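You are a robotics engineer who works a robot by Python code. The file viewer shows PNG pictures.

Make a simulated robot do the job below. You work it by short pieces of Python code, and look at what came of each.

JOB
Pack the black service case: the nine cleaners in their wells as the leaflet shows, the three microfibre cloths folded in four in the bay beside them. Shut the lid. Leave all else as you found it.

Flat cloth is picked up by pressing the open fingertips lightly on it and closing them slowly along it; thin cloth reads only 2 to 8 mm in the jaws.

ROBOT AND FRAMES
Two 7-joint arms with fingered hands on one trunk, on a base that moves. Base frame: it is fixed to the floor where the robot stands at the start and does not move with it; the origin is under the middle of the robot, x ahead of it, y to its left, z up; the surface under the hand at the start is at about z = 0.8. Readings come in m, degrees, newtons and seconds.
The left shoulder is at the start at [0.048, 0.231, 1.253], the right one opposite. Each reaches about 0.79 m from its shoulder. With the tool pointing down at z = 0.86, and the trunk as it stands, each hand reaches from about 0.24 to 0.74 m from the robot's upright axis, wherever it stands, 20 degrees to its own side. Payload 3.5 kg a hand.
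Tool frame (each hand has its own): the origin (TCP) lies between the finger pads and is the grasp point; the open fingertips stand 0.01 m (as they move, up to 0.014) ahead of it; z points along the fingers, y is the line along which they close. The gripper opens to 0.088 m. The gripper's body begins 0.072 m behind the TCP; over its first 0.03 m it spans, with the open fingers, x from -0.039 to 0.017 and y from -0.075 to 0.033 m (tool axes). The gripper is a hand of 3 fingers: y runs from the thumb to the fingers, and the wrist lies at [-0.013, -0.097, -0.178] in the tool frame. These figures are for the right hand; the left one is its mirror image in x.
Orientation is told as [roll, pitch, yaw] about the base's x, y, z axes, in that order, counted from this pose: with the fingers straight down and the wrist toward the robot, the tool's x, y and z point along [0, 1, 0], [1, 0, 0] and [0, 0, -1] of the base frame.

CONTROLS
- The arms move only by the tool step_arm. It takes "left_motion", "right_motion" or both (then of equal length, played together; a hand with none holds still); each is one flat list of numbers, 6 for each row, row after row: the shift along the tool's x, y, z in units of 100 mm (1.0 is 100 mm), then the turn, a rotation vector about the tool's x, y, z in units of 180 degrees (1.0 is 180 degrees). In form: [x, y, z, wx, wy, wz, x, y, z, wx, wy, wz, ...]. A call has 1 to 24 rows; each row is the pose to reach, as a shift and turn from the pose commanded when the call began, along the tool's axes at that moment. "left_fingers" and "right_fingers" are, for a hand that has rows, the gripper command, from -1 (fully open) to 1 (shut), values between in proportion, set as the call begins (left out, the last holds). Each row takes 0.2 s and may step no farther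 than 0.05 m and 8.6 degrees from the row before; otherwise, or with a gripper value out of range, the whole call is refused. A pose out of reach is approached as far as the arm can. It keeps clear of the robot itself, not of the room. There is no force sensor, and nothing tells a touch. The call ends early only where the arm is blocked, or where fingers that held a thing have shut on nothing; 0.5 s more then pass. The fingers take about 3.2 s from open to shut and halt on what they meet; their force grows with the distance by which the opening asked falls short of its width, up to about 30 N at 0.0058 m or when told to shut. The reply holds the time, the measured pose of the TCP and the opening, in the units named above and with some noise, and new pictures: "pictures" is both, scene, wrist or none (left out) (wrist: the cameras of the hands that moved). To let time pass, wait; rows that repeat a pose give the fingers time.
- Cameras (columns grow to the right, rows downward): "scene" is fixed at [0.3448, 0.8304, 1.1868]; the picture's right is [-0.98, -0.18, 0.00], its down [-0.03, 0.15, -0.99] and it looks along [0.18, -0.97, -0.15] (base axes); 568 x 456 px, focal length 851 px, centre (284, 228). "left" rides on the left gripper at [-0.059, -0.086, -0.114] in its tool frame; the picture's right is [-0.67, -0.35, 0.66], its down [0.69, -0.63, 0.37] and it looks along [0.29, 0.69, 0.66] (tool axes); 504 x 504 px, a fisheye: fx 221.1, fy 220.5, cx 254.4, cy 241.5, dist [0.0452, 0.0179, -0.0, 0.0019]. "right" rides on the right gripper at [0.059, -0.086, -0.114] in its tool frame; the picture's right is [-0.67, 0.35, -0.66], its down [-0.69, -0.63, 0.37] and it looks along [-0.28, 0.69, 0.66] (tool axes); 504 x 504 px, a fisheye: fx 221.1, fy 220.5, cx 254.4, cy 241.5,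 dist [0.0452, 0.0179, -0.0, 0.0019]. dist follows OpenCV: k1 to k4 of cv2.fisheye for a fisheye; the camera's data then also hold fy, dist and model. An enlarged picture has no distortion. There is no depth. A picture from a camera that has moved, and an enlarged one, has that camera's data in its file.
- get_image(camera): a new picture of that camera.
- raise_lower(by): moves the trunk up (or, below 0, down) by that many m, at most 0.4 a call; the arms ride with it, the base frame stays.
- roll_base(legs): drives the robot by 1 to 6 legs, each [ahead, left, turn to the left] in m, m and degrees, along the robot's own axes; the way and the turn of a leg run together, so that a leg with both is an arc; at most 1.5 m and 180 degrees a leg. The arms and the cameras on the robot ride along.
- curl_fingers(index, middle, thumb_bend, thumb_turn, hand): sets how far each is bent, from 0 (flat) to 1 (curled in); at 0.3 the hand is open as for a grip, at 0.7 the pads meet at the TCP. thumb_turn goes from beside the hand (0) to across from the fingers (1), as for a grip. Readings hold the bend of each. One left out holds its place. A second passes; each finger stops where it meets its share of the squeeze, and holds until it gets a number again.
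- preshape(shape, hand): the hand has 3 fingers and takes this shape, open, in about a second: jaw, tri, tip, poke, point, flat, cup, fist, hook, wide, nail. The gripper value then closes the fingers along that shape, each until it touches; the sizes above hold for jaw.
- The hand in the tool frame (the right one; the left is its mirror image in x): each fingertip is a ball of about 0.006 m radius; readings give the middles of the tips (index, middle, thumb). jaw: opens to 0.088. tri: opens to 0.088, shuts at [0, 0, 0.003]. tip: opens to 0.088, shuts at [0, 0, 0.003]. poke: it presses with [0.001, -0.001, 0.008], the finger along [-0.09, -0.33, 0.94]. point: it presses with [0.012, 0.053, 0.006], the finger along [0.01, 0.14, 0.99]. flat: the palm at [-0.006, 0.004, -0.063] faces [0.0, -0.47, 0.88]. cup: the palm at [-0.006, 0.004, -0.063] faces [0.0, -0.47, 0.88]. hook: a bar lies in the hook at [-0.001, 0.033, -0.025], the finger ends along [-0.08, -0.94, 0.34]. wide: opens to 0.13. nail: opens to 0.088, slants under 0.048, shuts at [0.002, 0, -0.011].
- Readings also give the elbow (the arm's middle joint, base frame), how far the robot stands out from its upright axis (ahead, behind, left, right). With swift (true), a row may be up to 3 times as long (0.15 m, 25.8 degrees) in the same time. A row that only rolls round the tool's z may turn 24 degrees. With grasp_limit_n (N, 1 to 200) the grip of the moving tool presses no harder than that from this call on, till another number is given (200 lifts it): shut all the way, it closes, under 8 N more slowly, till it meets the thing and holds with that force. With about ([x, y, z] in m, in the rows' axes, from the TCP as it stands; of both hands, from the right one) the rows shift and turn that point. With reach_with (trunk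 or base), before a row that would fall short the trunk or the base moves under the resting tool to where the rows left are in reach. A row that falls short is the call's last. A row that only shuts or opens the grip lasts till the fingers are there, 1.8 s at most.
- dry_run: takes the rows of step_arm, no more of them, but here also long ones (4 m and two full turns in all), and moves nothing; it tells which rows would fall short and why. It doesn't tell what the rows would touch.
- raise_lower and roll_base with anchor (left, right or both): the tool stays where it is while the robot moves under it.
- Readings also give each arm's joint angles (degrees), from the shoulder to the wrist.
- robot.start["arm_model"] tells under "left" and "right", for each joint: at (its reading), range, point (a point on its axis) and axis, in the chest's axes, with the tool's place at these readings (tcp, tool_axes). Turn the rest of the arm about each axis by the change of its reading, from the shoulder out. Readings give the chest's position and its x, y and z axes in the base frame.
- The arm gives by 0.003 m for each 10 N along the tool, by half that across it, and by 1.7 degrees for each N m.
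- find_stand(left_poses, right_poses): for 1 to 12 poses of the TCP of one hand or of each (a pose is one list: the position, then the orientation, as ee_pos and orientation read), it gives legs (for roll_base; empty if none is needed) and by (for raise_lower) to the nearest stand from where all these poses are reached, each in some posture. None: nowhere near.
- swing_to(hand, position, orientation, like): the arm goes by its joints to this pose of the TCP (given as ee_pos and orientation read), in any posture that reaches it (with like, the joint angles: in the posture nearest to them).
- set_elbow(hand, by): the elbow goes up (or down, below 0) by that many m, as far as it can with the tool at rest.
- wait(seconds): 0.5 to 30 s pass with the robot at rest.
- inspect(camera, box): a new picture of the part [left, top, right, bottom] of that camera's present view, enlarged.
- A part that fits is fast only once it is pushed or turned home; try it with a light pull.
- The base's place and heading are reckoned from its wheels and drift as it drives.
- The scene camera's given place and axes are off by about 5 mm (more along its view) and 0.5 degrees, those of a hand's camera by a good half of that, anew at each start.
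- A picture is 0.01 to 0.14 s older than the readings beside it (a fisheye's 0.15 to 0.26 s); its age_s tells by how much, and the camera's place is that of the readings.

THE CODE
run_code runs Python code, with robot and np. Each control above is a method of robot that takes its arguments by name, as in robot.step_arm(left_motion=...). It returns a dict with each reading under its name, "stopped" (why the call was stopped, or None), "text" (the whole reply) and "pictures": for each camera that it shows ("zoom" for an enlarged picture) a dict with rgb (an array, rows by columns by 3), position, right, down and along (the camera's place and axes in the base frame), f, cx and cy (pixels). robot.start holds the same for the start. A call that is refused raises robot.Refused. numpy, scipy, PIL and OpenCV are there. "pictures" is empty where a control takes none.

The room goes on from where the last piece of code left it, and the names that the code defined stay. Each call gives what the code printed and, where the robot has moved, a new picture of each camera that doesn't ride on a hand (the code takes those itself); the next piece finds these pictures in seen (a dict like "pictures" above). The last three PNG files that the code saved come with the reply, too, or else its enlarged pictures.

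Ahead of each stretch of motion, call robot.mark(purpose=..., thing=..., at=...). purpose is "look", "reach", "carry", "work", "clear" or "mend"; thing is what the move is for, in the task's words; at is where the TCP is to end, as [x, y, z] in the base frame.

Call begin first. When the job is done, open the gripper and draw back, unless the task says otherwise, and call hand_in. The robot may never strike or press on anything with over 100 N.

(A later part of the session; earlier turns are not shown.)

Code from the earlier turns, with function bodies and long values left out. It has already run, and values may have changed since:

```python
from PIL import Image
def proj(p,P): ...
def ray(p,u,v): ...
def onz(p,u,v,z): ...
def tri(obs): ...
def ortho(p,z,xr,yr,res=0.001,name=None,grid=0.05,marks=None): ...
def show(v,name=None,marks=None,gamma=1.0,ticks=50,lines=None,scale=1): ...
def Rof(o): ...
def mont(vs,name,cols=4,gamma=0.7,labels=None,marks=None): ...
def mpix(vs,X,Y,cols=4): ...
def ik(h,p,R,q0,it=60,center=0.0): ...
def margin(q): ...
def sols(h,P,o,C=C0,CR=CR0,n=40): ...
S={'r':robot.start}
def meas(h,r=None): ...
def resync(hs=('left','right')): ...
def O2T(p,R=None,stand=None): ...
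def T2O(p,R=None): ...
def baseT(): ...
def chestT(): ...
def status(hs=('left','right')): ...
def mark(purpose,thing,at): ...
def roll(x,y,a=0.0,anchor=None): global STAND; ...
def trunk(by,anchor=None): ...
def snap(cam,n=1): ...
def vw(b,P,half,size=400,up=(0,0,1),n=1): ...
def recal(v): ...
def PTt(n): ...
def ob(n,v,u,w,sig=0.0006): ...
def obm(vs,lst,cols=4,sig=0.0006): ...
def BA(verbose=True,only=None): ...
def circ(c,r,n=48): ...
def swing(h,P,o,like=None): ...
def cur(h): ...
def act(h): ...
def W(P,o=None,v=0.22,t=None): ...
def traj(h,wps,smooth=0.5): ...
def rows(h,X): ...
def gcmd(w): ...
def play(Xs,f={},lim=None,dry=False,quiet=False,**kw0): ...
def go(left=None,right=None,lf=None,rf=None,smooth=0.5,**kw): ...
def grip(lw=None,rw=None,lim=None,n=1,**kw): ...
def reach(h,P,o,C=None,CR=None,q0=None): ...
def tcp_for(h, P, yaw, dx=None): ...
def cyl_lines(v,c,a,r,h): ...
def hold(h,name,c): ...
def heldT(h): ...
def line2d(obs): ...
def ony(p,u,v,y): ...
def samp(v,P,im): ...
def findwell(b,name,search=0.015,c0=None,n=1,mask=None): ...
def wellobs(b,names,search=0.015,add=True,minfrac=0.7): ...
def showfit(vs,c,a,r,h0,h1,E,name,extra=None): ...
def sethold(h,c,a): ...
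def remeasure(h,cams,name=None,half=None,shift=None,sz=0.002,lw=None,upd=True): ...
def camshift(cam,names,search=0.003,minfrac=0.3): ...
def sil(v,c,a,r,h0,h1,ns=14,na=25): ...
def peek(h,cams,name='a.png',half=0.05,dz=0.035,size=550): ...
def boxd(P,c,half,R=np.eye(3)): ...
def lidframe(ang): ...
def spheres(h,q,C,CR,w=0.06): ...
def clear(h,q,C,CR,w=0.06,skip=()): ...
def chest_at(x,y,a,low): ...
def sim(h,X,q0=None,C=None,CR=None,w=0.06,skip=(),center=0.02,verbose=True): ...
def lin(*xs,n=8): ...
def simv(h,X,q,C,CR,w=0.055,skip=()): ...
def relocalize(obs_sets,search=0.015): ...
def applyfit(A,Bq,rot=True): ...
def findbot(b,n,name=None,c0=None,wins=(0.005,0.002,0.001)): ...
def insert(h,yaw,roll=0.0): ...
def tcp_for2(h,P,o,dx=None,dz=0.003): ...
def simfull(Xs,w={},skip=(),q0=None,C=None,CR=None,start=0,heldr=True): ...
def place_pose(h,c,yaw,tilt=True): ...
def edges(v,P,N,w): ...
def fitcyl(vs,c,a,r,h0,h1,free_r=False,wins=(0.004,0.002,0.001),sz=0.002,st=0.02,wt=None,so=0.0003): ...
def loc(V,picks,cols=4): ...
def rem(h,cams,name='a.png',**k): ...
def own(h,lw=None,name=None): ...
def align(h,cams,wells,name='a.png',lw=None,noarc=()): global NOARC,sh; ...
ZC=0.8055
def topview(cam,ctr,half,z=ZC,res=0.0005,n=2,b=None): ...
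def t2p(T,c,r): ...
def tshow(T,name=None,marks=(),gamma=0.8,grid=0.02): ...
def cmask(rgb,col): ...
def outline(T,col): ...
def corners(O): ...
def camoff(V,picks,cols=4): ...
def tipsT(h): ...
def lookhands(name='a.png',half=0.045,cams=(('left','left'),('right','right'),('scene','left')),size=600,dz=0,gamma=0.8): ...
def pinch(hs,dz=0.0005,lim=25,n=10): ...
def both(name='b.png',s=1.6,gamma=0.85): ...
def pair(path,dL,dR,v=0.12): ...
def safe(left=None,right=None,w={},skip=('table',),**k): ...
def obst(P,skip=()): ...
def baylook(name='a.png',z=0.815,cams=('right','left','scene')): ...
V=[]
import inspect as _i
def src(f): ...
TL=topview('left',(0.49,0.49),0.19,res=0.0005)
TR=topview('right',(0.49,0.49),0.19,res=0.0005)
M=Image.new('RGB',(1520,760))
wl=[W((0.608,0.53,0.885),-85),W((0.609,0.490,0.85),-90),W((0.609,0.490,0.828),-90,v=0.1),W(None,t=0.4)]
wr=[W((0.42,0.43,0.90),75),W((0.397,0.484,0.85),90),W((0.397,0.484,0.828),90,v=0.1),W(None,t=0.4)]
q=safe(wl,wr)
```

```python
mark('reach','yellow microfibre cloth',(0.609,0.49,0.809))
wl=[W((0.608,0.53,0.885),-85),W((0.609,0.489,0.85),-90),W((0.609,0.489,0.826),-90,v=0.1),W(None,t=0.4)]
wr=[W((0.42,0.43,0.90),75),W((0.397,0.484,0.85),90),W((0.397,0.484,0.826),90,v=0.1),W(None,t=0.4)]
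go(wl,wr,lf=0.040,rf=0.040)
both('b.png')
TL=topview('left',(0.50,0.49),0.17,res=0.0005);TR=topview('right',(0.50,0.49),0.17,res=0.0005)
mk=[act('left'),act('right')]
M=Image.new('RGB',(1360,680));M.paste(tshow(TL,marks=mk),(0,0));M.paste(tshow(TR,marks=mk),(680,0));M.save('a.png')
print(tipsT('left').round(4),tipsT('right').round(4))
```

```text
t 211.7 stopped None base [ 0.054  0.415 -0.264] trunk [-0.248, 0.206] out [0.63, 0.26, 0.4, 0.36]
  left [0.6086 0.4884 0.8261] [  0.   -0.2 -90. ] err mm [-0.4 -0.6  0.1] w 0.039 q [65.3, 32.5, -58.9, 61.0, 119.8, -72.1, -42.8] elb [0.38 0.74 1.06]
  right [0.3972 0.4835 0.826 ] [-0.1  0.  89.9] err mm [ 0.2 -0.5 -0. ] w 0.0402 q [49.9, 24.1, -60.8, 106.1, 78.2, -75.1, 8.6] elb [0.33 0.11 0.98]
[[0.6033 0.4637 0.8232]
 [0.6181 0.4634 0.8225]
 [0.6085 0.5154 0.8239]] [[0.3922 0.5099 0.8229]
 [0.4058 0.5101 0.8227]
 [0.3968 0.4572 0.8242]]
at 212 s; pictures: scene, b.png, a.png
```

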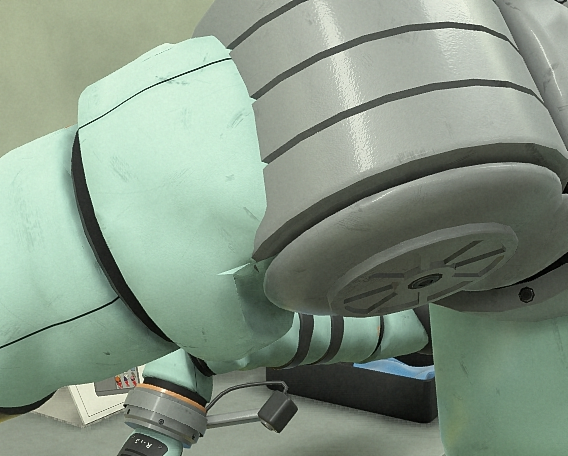

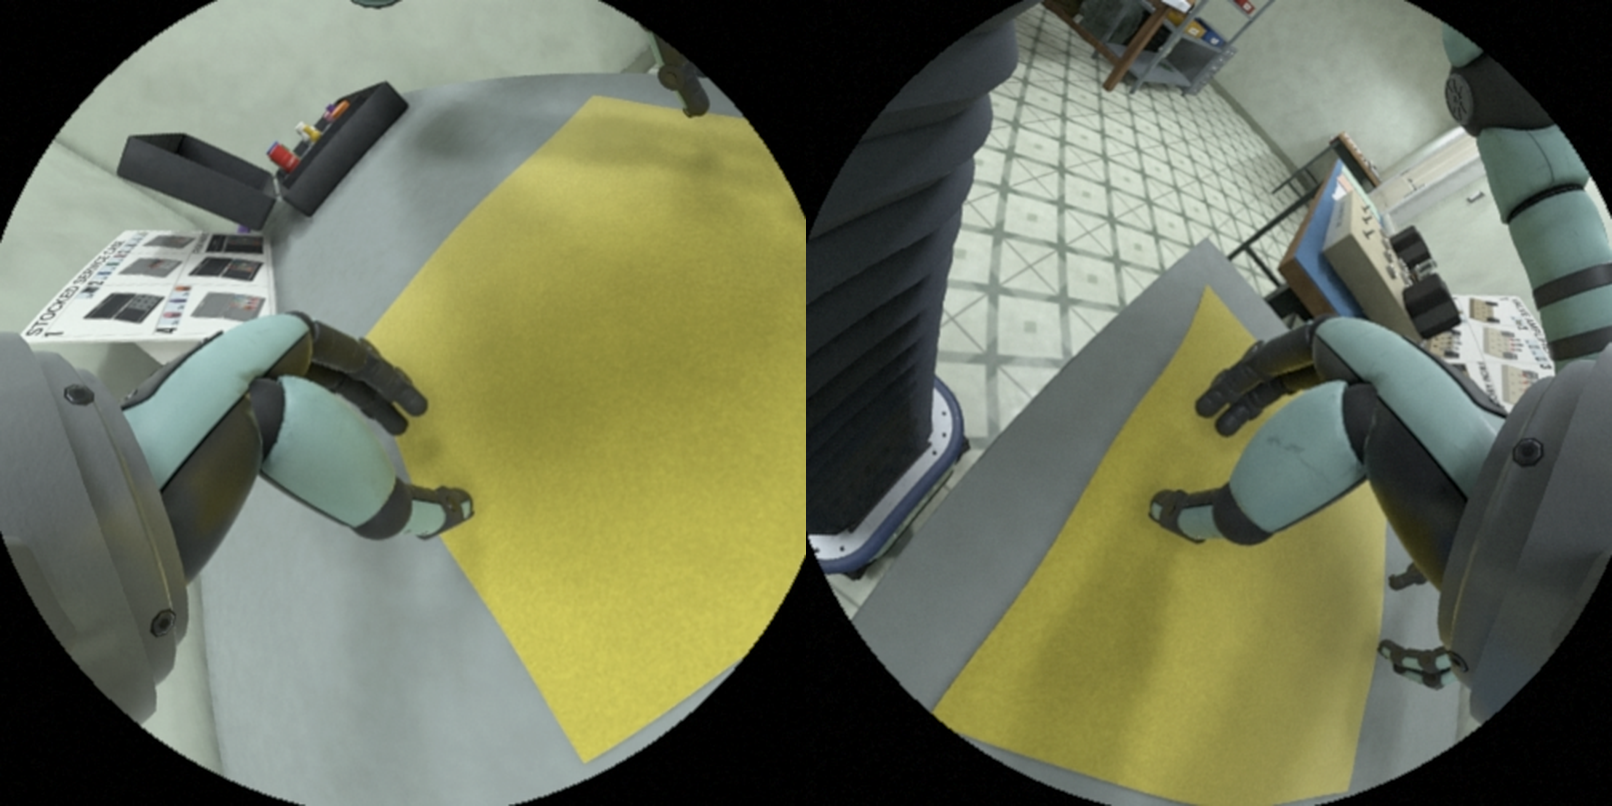

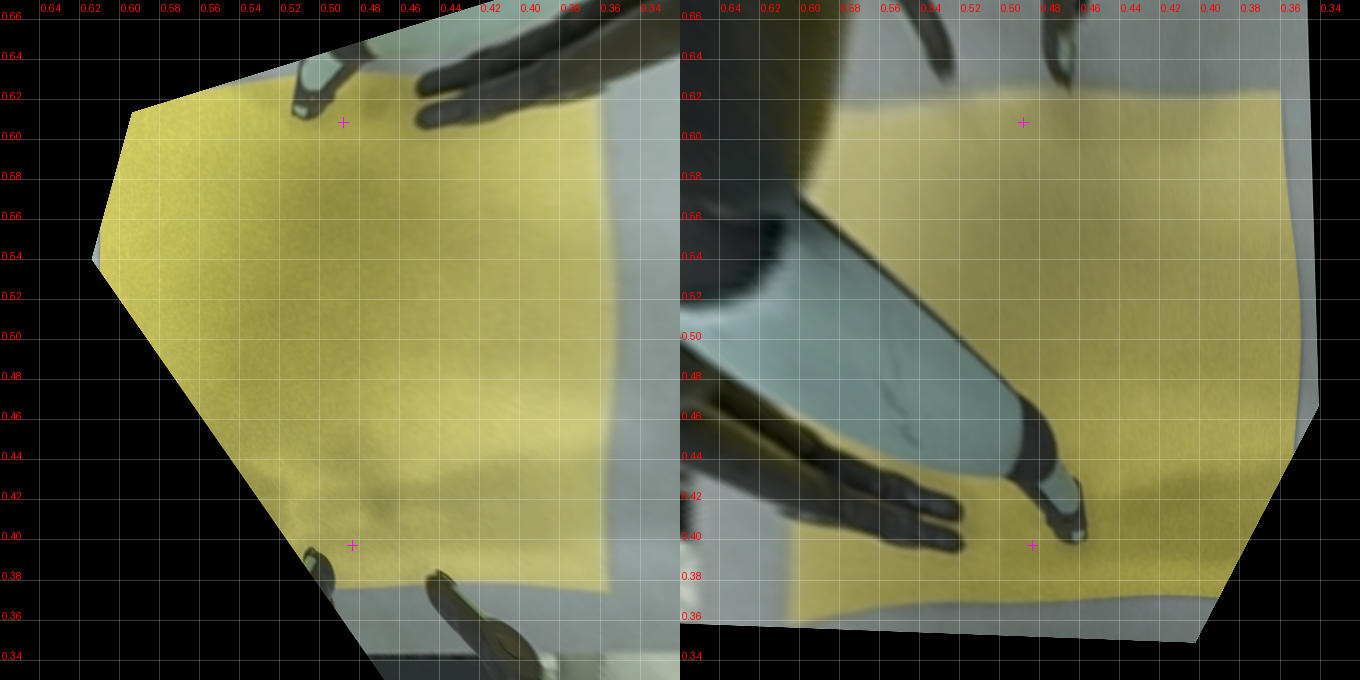

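```python
go([W((0.609,0.4895,0.817),v=0.06),W((0.609,0.4895,0.809),v=0.02),W(None,t=0.2)],[W((0.394,0.4815,0.817),v=0.06),W((0.394,0.4815,0.809),v=0.02),W(None,t=0.2)])
lookhands('a.png',half=0.05,cams=(('left','left'),('right','right')),size=700)
print(tipsT('left').round(4),tipsT('right').round(4))
```

```text
t 213.4 stopped None base [ 0.054  0.415 -0.264] trunk [-0.248, 0.206] out [0.63, 0.26, 0.39, 0.36]
  left [0.6084 0.4892 0.8107] [  0.2  -0.3 -90. ] err mm [-0.6 -0.3  1.7] w 0.039 q [64.1, 31.0, -58.5, 58.4, 119.2, -71.4, -45.5] elb [0.38 0.73 1.05]
  right [0.3939 0.481  0.8109] [-0.1 -0.1 89.9] err mm [-0.1 -0.5  1.9] w 0.0402 q [48.0, 24.1, -61.4, 105.1, 76.5, -73.3, 6.6] elb [0.32 0.11 0.97]
[[0.6031 0.4644 0.8078]
 [0.6179 0.4641 0.8072]
 [0.6083 0.5161 0.8085]] [[0.389  0.5074 0.8078]
 [0.4026 0.5076 0.8077]
 [0.3942 0.4549 0.8082]]
at 213 s; pictures: scene, a.png
```

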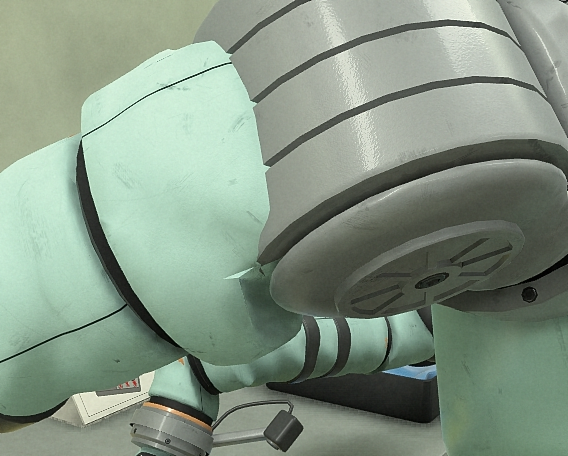

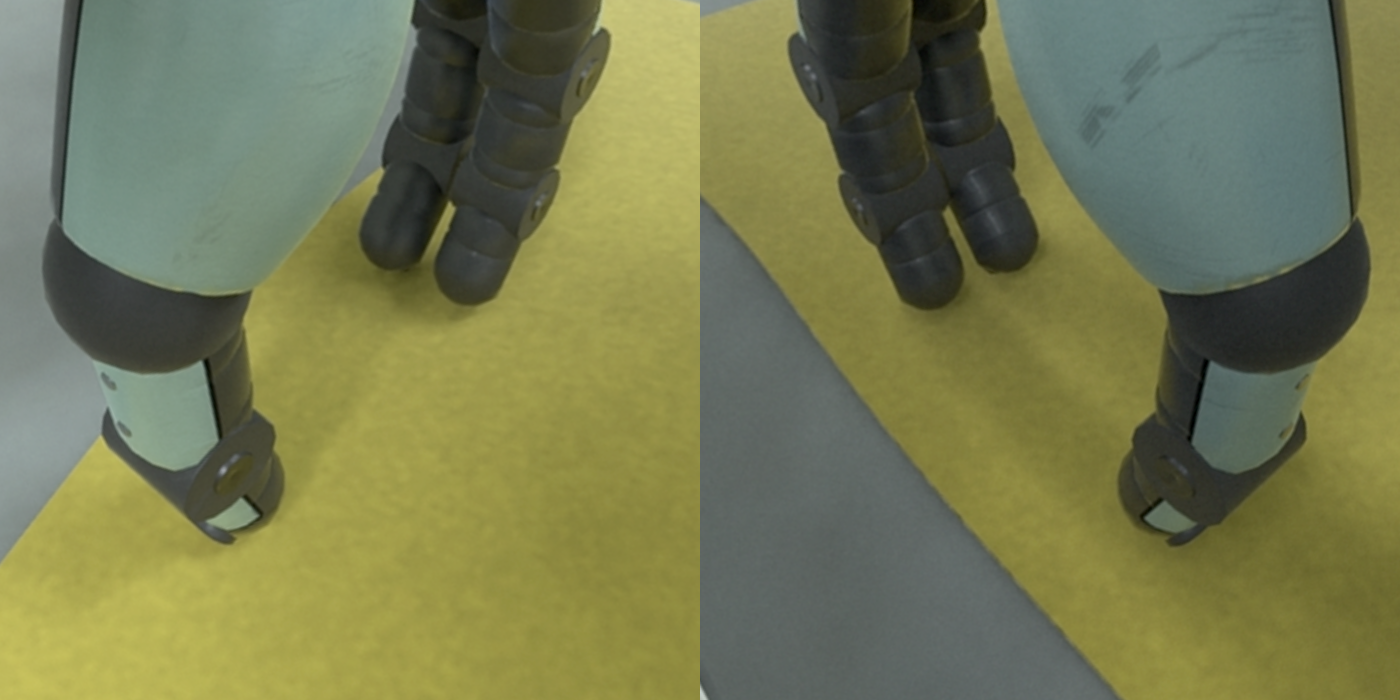

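```python
mark('work','yellow microfibre cloth',(0.609,0.4895,0.855))
pinch(['left','right'])
lookhands('c.png',half=0.05,cams=(('left','left'),('right','right')),size=700)
both('b.png')
```

```text
t 217.7 stopped None base [ 0.054  0.415 -0.264] trunk [-0.248, 0.206] out [0.63, 0.26, 0.39, 0.36]
  left [0.6088 0.4888 0.8116] [  0.2  -0.2 -90. ] err mm [-0.2 -0.7  2.1] w 0.0 q [64.3, 30.9, -58.5, 58.2, 119.2, -71.5, -45.4] elb [0.38 0.73 1.05]
  right [0.3938 0.4808 0.8119] [-0.1  0.  89.9] err mm [-0.2 -0.7  2.4] w 0.0 q [48.2, 24.1, -61.4, 105.2, 76.6, -73.5, 6.7] elb [0.32 0.11 0.97]
[[[-0.0041, 0.0025, 0.0029], [0.0084, 0.0024, 0.0041], [-0.0002, -0.0095, 0.0039]], [[0.0047, 0.0021, 0.0029], [-0.0107, 0.0001, 0.0048], [0.0002, -0.0105, 0.0039]]]
at 218 s; pictures: scene, c.png, b.png
```

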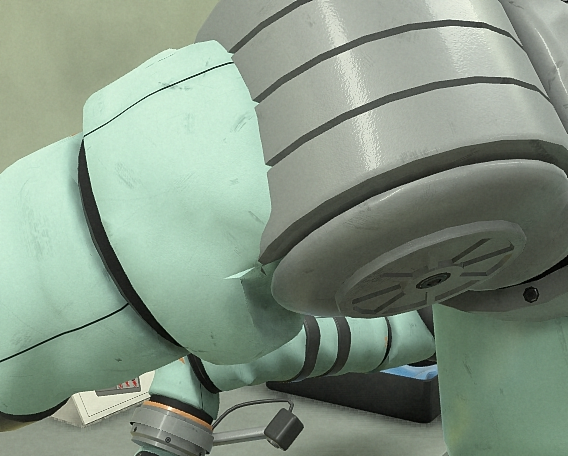

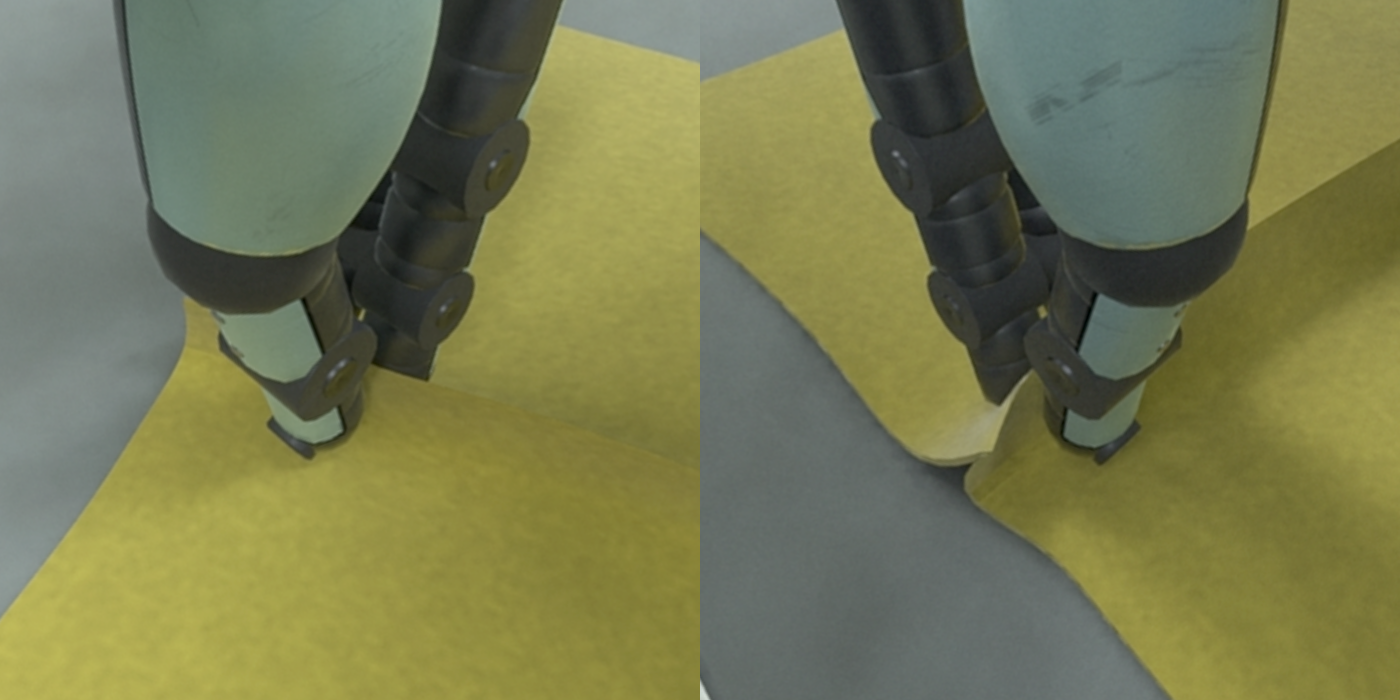

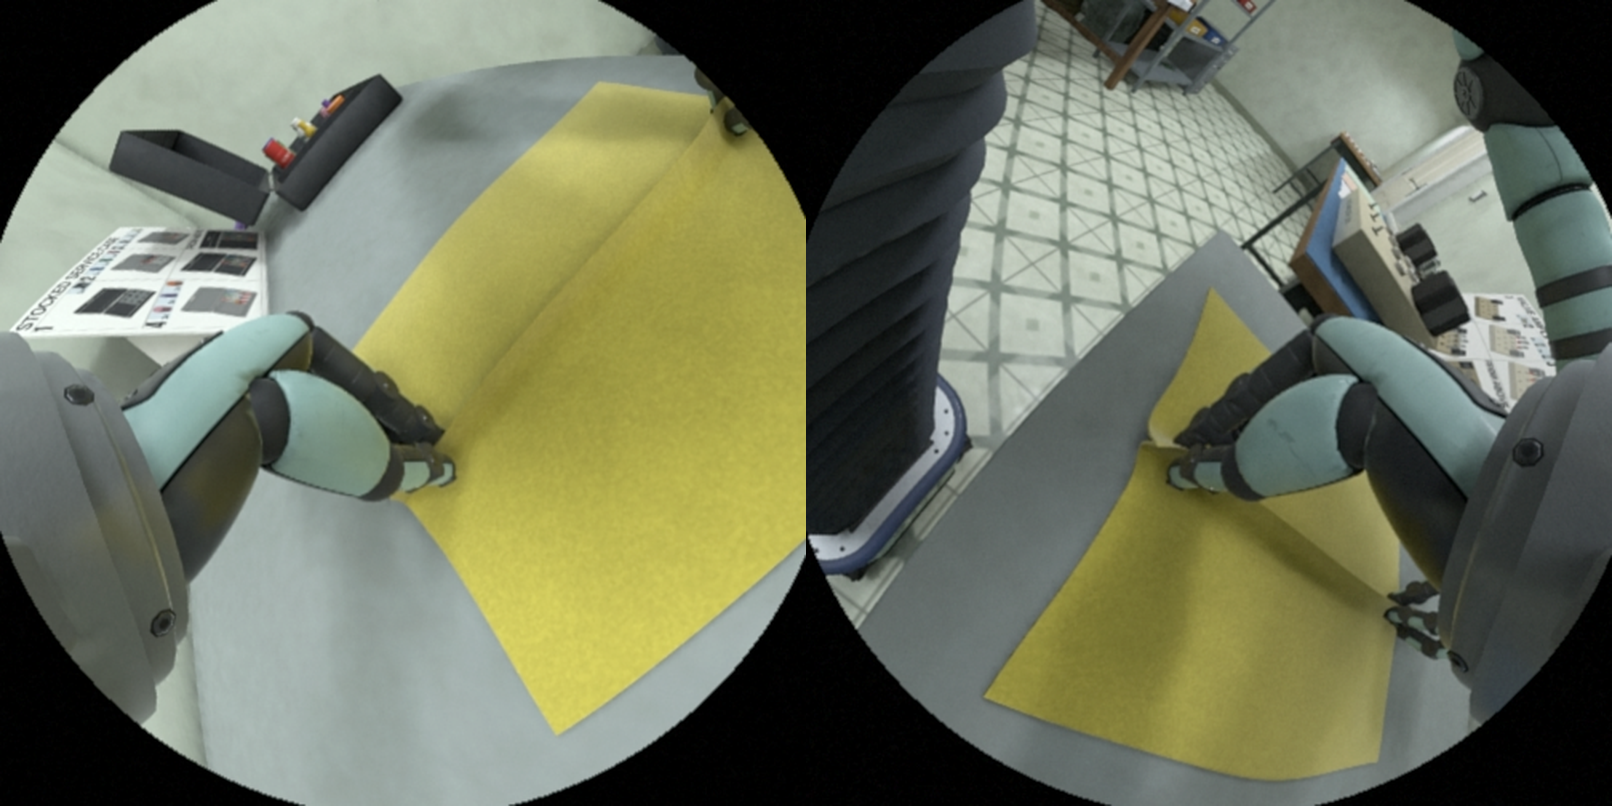

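```python
bl=snap('left');br=snap('right')
print('left cam: fl',onz(bl,557/1.6,734/1.6,ZC).round(4),' nr',onz(bl,599/1.6,82/1.6,ZC).round(4))
print('right cam: nr',onz(br,(984-806)/1.6,698/1.6,ZC).round(4),' nl',onz(br,(1212-806)/1.6,288/1.6,ZC).round(4),'fr',onz(br,(1378-806)/1.6,761/1.6,ZC).round(4))
print(tipsT('left').round(4),tipsT('right').round(4))
I1=ortho(bl,ZC,(0.33,0.67),(0.32,0.66),0.0005,None,grid=0.02,marks=[act('left'),act('right')]);I2=ortho(br,ZC,(0.33,0.67),(0.32,0.66),0.0005,None,grid=0.02,marks=[act('left'),act('right')])
M=Image.new('RGB',(1360,680));M.paste(I1,(0,0));M.paste(I2,(680,0));M.save('a.png')
```

```text
left cam: fl [0.6171 0.6018 0.8055]  nr [0.3806 0.3749 0.8055]
right cam: nr [0.3727 0.3679 0.8055]  nl [0.3563 0.583  0.8055] fr [0.6284 0.3817 0.8055]
[[0.6048 0.4863 0.8087]
 [0.6173 0.4864 0.8075]
 [0.6086 0.4983 0.8077]] [[0.3891 0.4829 0.809 ]
 [0.4045 0.4809 0.8071]
 [0.3936 0.4703 0.808 ]]
at 218 s; pictures: a.png
```

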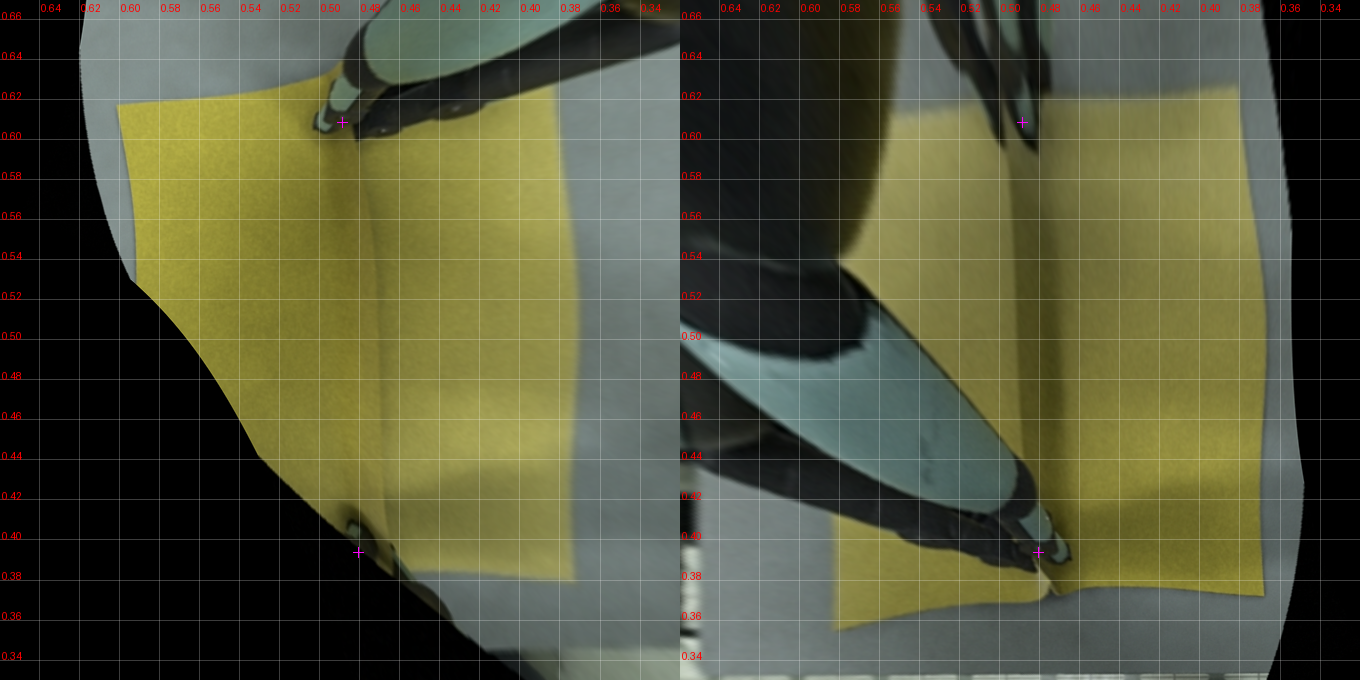

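```python
mark('work','yellow microfibre cloth',(0.609,0.48,0.95))
dL=np.array([0.609,0.0,0]);dR=np.array([0.394,0.0,0])
go([W((0.609,0.4895,0.86),v=0.08),W((0.609,0.482,0.95),v=0.12),W(None,t=0.4)],[W((0.394,0.4815,0.86),v=0.08),W((0.394,0.482,0.95),v=0.12),W(None,t=0.4)])
both('b.png')
```

```text
t 220.0 stopped None base [ 0.054  0.415 -0.264] trunk [-0.248, 0.206] out [0.63, 0.26, 0.42, 0.37]
  left [0.609  0.482  0.9502] [  0.   -0.2 -90. ] err mm [-0.   0.   0.2] w 0.0 q [75.6, 40.3, -58.4, 72.1, 127.1, -79.8, -27.9] elb [0.39 0.76 1.12]
  right [0.3945 0.4812 0.9502] [-0.1  0.1 89.9] err mm [ 0.5 -0.8  0.2] w 0.0 q [64.8, 28.6, -55.7, 116.5, 93.5, -85.0, 25.2] elb [0.38 0.11 1.05]
at 220 s; pictures: scene, b.png
```

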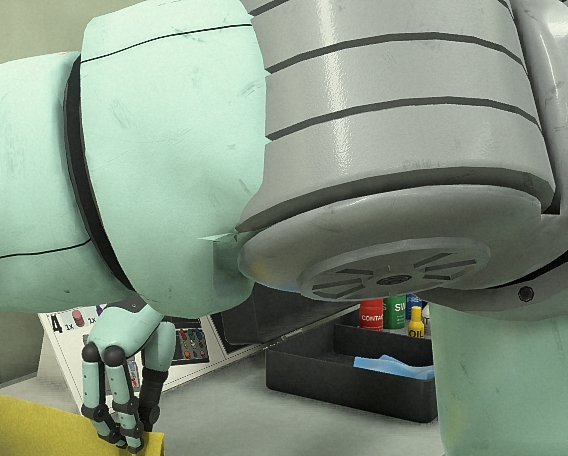

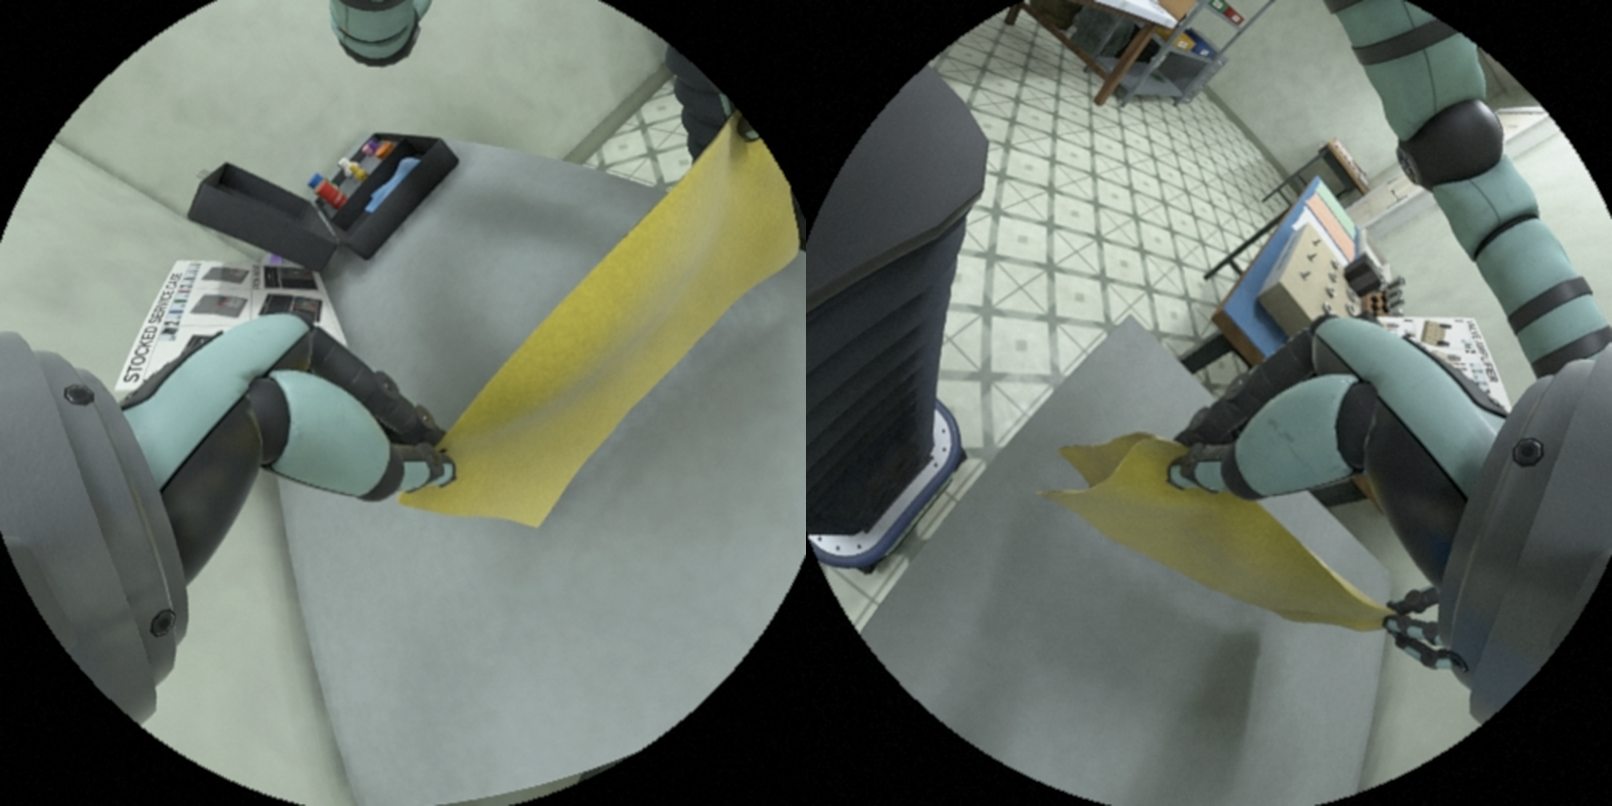

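```python
mark('work','yellow microfibre cloth',(0.609,0.62,0.818))
path=[(0,0.468,0.936),(0,0.505,0.915),(0,0.56,0.868),(0,0.603,0.830),(0,0.618,0.818)]
wl,wr=pair(path,dL,dR,v=0.11)
safe(wl,wr)
go(wl+[W(None,t=0.3)],wr+[W(None,t=0.3)])
both('b.png')
```

```text
12 rows err 0.0002 margin 24 [(0.129, 'arms', 'cam', 'palm', 0), (0.131, 'r', 'case', 'elbow', 1), (0.217, 'r', 'lid', 'elbow', 0), (0.227, 'r', 'orange', 'elbow', 1), (0.249, 'l', 'leaflet', 'fing', 1)] {'left': [59.0, 43.0, -54.0, 59.0, 129.0, -80.0, -55.0], 'right': [58.0, 1.0, -65.0, 81.0, 73.0, -70.0, 9.0]}
t 223.9 stopped None base [ 0.054  0.415 -0.264] trunk [-0.248, 0.206] out [0.63, 0.26, 0.46, 0.31]
  left [0.6086 0.6179 0.8182] [  0.1   0.3 -90.1] err mm [-0.4 -0.1  0.2] w 0.0 q [59.6, 44.4, -54.8, 60.1, 128.8, -79.5, -54.2] elb [0.35 0.8  1.06]
  right [0.3941 0.6169 0.8186] [-0.1  0.1 89.9] err mm [ 0.1 -1.1  0.6] w 0.0 q [58.7, 1.5, -65.0, 81.8, 72.5, -70.3, 9.8] elb [0.34 0.24 0.99]
at 224 s; pictures: scene, b.png
```

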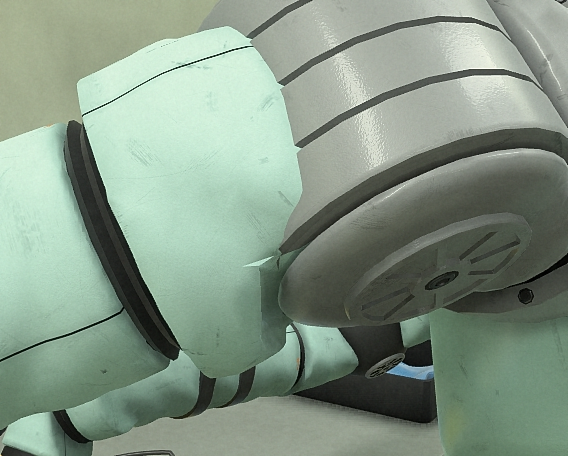

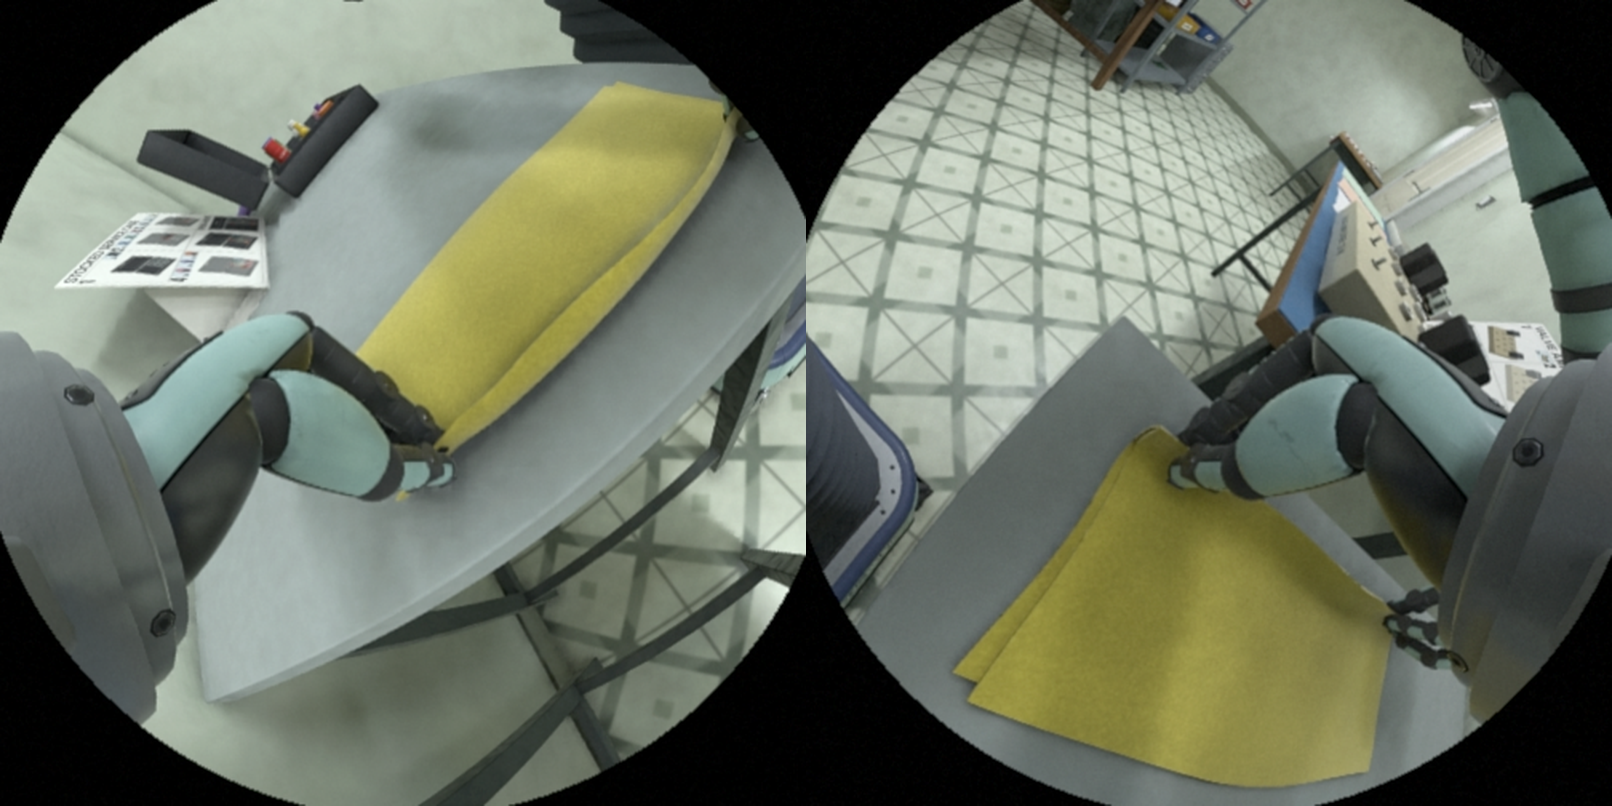

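```python
mark('clear','yellow microfibre cloth',(0.59,0.63,0.93))
go([W((0.609,0.618,0.821),t=1.2)],[W((0.394,0.618,0.821),t=1.2)],lf=0.036,rf=0.036,smooth=0.2,quiet=True)
wl=[W((0.609,0.62,0.86),v=0.1),W((0.57,0.65,0.95),-65),W(None,t=0.3)]
wr=[W((0.394,0.615,0.86),v=0.1),W((0.42,0.44,0.97),50),W(None,t=0.3)]
safe(wl,wr)
go(wl,wr)
both('b.png')
TL=topview('left',(0.50,0.55),0.16,z=0.808,res=0.0005);TR=topview('right',(0.50,0.55),0.16,z=0.808,res=0.0005)
M=Image.new('RGB',(1280,640));M.paste(tshow(TL),(0,0));M.paste(tshow(TR),(640,0));M.save('a.png')
```

```text
11 rows err 0.0 margin 16 [(0.126, 'arms', 'cam', 'knuck', 3), (0.132, 'r', 'case', 'elbow', 6), (0.211, 'r', 'orange', 'elbow', 9), (0.217, 'r', 'lid', 'elbow', 8), (0.242, 'r', 'yellow', 'elbow', 8)] {'left': [61.0, 70.0, -54.0, 96.0, 121.0, -65.0, -16.0], 'right': [63.0, 33.0, -53.0, 128.0, 79.0, -103.0, 75.0]}
t 228.7 stopped None base [ 0.054  0.415 -0.264] trunk [-0.248, 0.206] out [0.56, 0.26, 0.55, 0.4]
  left [0.5699 0.6499 0.9501] [  0.1   0.  -65.3] err mm [-0.1 -0.1  0.1] w 0.0371 q [60.8, 70.5, -54.0, 96.3, 121.1, -65.0, -16.3] elb [0.29 0.89 1.15]
  right [0.4204 0.4387 0.9703] [-0.1  0.  50. ] err mm [ 0.4 -1.3  0.3] w 0.0363 q [62.8, 32.8, -53.1, 128.3, 79.5, -103.3, 75.3] elb [0.37 0.09 1.05]
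at 229 s; pictures: scene, b.png, a.png
```

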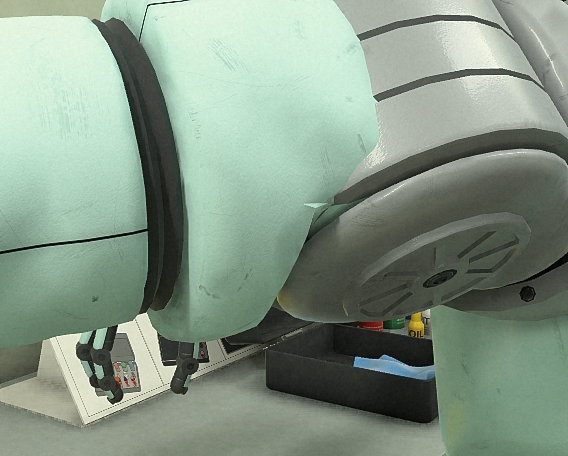

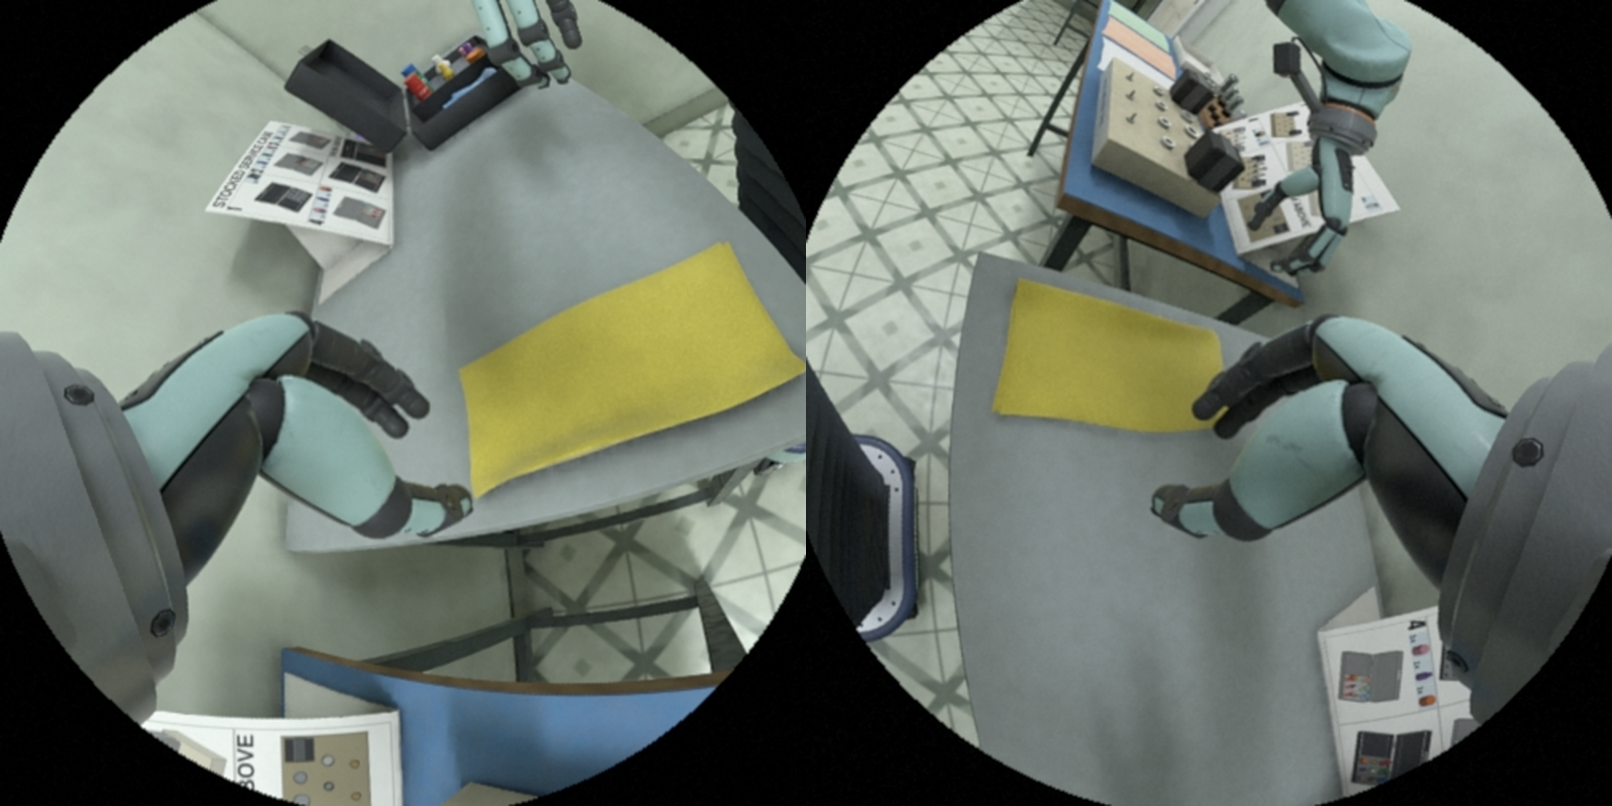

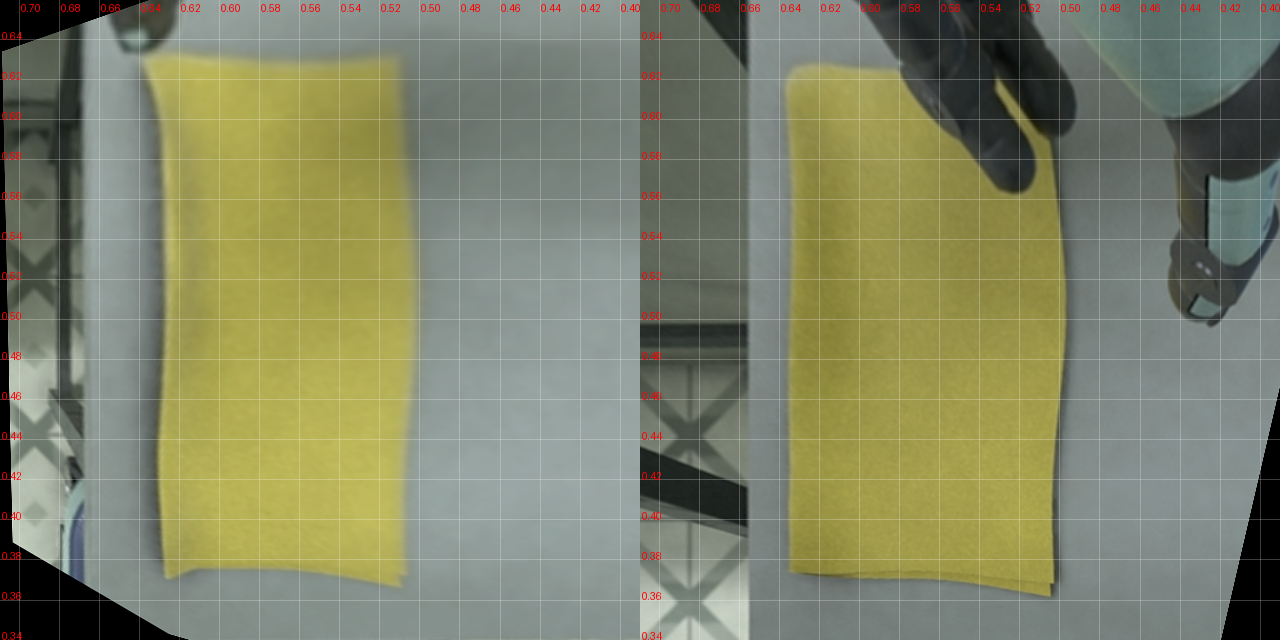

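```python
YEL=dict(x=(0.368,0.629),y=(0.505,0.63))
C,CR=chest_at(0.03,0.17,0,0.05)
qs={h:np.array(S['r'][h+'_joint angles']) for h in('left','right')}
for y in (0.35,0.25,0.17):
    C,CR=chest_at(0.03,y,0,0.05)
    print(y,clear('right',qs['right'],C,CR,0.04,('table',))[:2],clear('left',qs['left'],C,CR,0.04,('table',))[:2])
C,CR=chest_at(0.03,0.17,0,0.05)
x0=np.r_[act('right')[:3]+[-0.024,-0.245,0],0,0,50]
q=sim('right',lin(x0,[0.48,0.02,0.98,20],[0.53,-0.04,0.90,10],[0.53,-0.04,0.815,10]),q0=qs['right'],C=C,CR=CR,w=0.04,skip=('table',))
for o in ([0,0,20],[0,-30,20],[0,-50,30],[0,-50,50],[0,-70,50],[30,-50,30],[-30,-50,30]):
    print(o,Rof(o)[:,2].round(2),Rof(o)[:,1].round(2));sim('right',lin([0.53,-0.04,0.815,10],[0.52,-0.02,1.0,10],[0.50,0.15,1.19,*o]),q0=q,C=C,CR=CR,w=0.01,skip=('table',))
```

```text
0.35 [(0.123, 'case', 'elbow'), (0.153, 'orange', 'elbow')] [(0.371, 'leaflet', 'fing'), (0.388, 'wallB', 'palm')]
0.25 [(0.116, 'yellow', 'elbow'), (0.118, 'orange', 'elbow')] [(0.293, 'leaflet', 'fing'), (0.388, 'wallB', 'palm')]
0.17 [(0.091, 'yellow', 'elbow'), (0.101, 'white', 'elbow')] [(0.239, 'leaflet', 'fing'), (0.36, 'lid', 'fing')]
right q [ 34.  51. -42. 108.  51. -75.  66.] err 0.0 margin 12 elbow [ 0.23 -0.27  1.  ] [(-0.005, 'case', 'fing', [0.53, -0.04, 0.82]), (0.043, 'lid', 'fing', [0.53, -0.04, 0.83]), (0.085, 'orange', 'wrist', [0.53, -0.04, 0.82])]
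[0, 0, 20] [ 0.  0. -1.] [0.94 0.34 0.  ]
right q [  97.   42.  -45.  106.  113. -122.  101.] err 0.0 margin 22 elbow [ 0.38 -0.15  1.24] [(-0.005, 'case', 'fing', [0.53, -0.04, 0.82]), (0.051, 'lid', 'knuck', [0.53, -0.04, 0.82]), (0.085, 'orange', 'wrist', [0.53, -0.04, 0.82])]
[0, -30, 20] [ 0.47  0.17 -0.87] [0.81 0.3  0.5 ]
right q [  82.   42.  -40.  129.   76. -117.  103.] err 0.0 margin 13 elbow [ 0.38 -0.17  1.17] [(-0.005, 'case', 'fing', [0.53, -0.04, 0.82]), (0.051, 'lid', 'knuck', [0.53, -0.04, 0.82]), (0.085, 'orange', 'wrist', [0.53, -0.04, 0.82])]
[0, -50, 30] [ 0.66  0.38 -0.64] [0.56 0.32 0.77]
right q [ 62.  41. -33. 138.  42. -88.  81.] err 0.0 margin 6 elbow [ 0.34 -0.2   1.08] [(-0.005, 'case', 'fing', [0.53, -0.04, 0.82]), (0.051, 'lid', 'knuck', [0.53, -0.04, 0.82]), (0.085, 'orange', 'wrist', [0.53, -0.04, 0.82])]
[0, -50, 50] [ 0.49  0.59 -0.64] [0.41 0.49 0.77]
right q [ 53.  42. -21. 130.  60. -60.  46.] err 0.0 margin 11 elbow [ 0.32 -0.22  1.05] [(-0.005, 'case', 'fing', [0.53, -0.04, 0.82]), (0.051, 'lid', 'knuck', [0.53, -0.04, 0.82]), (0.085, 'orange', 'wrist', [0.53, -0.04, 0.82])]
[0, -70, 50] [ 0.6   0.72 -0.34] [0.22 0.26 0.94]
right q [ 41.  38. -23. 131.  31. -32.  43.] err 0.0 margin 7 elbow [ 0.28 -0.22  0.99] [(-0.005, 'case', 'fing', [0.53, -0.04, 0.82]), (0.051, 'lid', 'knuck', [0.53, -0.04, 0.82]), (0.059, 'orange', 'elbow', [0.5, 0.15, 1.19])]
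[30, -50, 30] [ 0.32  0.76 -0.56] [0.56 0.32 0.77]
right q [ 48.  40. -18. 128.  64. -52.  51.] err 0.0 margin 12 elbow [ 0.3  -0.22  1.02] [(-0.005, 'case', 'fing', [0.53, -0.04, 0.82]), (0.051, 'lid', 'knuck', [0.53, -0.04, 0.82]), (0.075, 'purple', 'elbow', [0.5, 0.15, 1.19])]
[-30, -50, 30] [ 0.82 -0.1  -0.56] [0.56 0.32 0.77]
right q [  80.   34.  -55.  135.   46. -136.  104.] err 0.0 margin 7 elbow [ 0.39 -0.14  1.14] [(-0.005, 'case', 'fing', [0.53, -0.04, 0.82]), (0.051, 'lid', 'knuck', [0.53, -0.04, 0.82]), (0.085, 'orange', 'wrist', [0.53, -0.04, 0.82])]
at 229 s; pictures: none, as the robot has not moved
```

```python
mark('mend','blue microfibre cloth',(0.50,-0.03,0.92))
roll(0.0,0.17,0);status()
wr=[W((0.45,0.06,0.97),30),W((0.50,-0.035,0.925),15),W(None,t=0.4)]
safe(None,wr)
```

```text
t 231.0 stopped None base [-0.001  0.166  0.036] trunk [-0.249, 0.206] out [0.56, 0.26, 0.55, 0.4]
  left [0.5141 0.4012 0.951 ] [  0.2   0.1 -65.2] err mm [0. 0. 0.] w 0.0371 q [60.9, 70.5, -54.0, 96.3, 121.1, -65.0, -16.3] elb [0.24 0.65 1.15]
  right [0.3649 0.1899 0.9703] [-0.1 -0.1 50.2] err mm [0. 0. 0.] w 0.0363 q [62.8, 32.8, -53.1, 128.2, 79.5, -103.3, 75.3] elb [ 0.32 -0.16  1.05]
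11 rows err 0.0002 margin 16 [(0.055, 'r', 'case', 'fing', 7), (0.088, 'r', 'lid', 'fing', 7), (0.102, 'r', 'purple', 'elbow', 0), (0.108, 'r', 'yellow', 'elbow', 0), (0.117, 'r', 'orange', 'elbow', 0)] {'right': [43.0, 57.0, -36.0, 116.0, 71.0, -88.0, 67.0]}
at 231 s; pictures: scene
```

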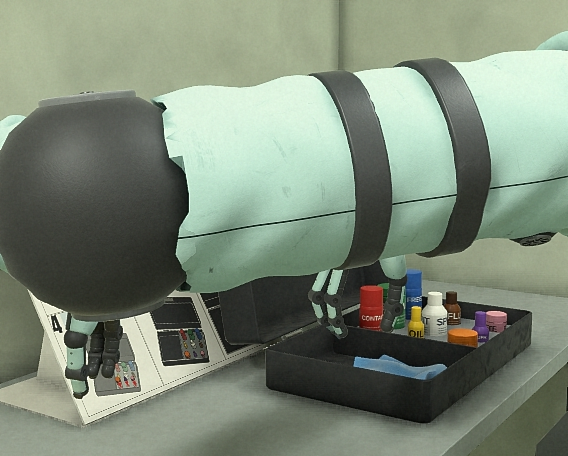

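```python
go(None,[W((0.45,0.06,0.97),30),W((0.505,-0.02,0.92),20),W(None,t=0.4)])
b=snap('right')
v=vw(b,[0.49,-0.075,0.815],0.12,900,n=3);I=show(v,None,gamma=0.7)
T=topview('right',(0.50,-0.083),0.125,z=0.813,res=0.00028,n=3)
M=Image.new('RGB',(1800,900));M.paste(I,(0,0));M.paste(tshow(T,gamma=0.7),(900,0));M.save('a.png')
both('b.png')
```

```text
t 233.6 stopped None base [-0.001  0.166  0.036] trunk [-0.249, 0.206] out [0.57, 0.26, 0.55, 0.52]
  right [ 0.5047 -0.019   0.92  ] [-0.2  0.1 19.9] err mm [-0.3  1.  -0. ] w 0.0363 q [45.1, 54.8, -37.6, 114.1, 71.5, -85.8, 61.6] elb [ 0.23 -0.28  1.05]
at 234 s; pictures: scene, a.png, b.png
```

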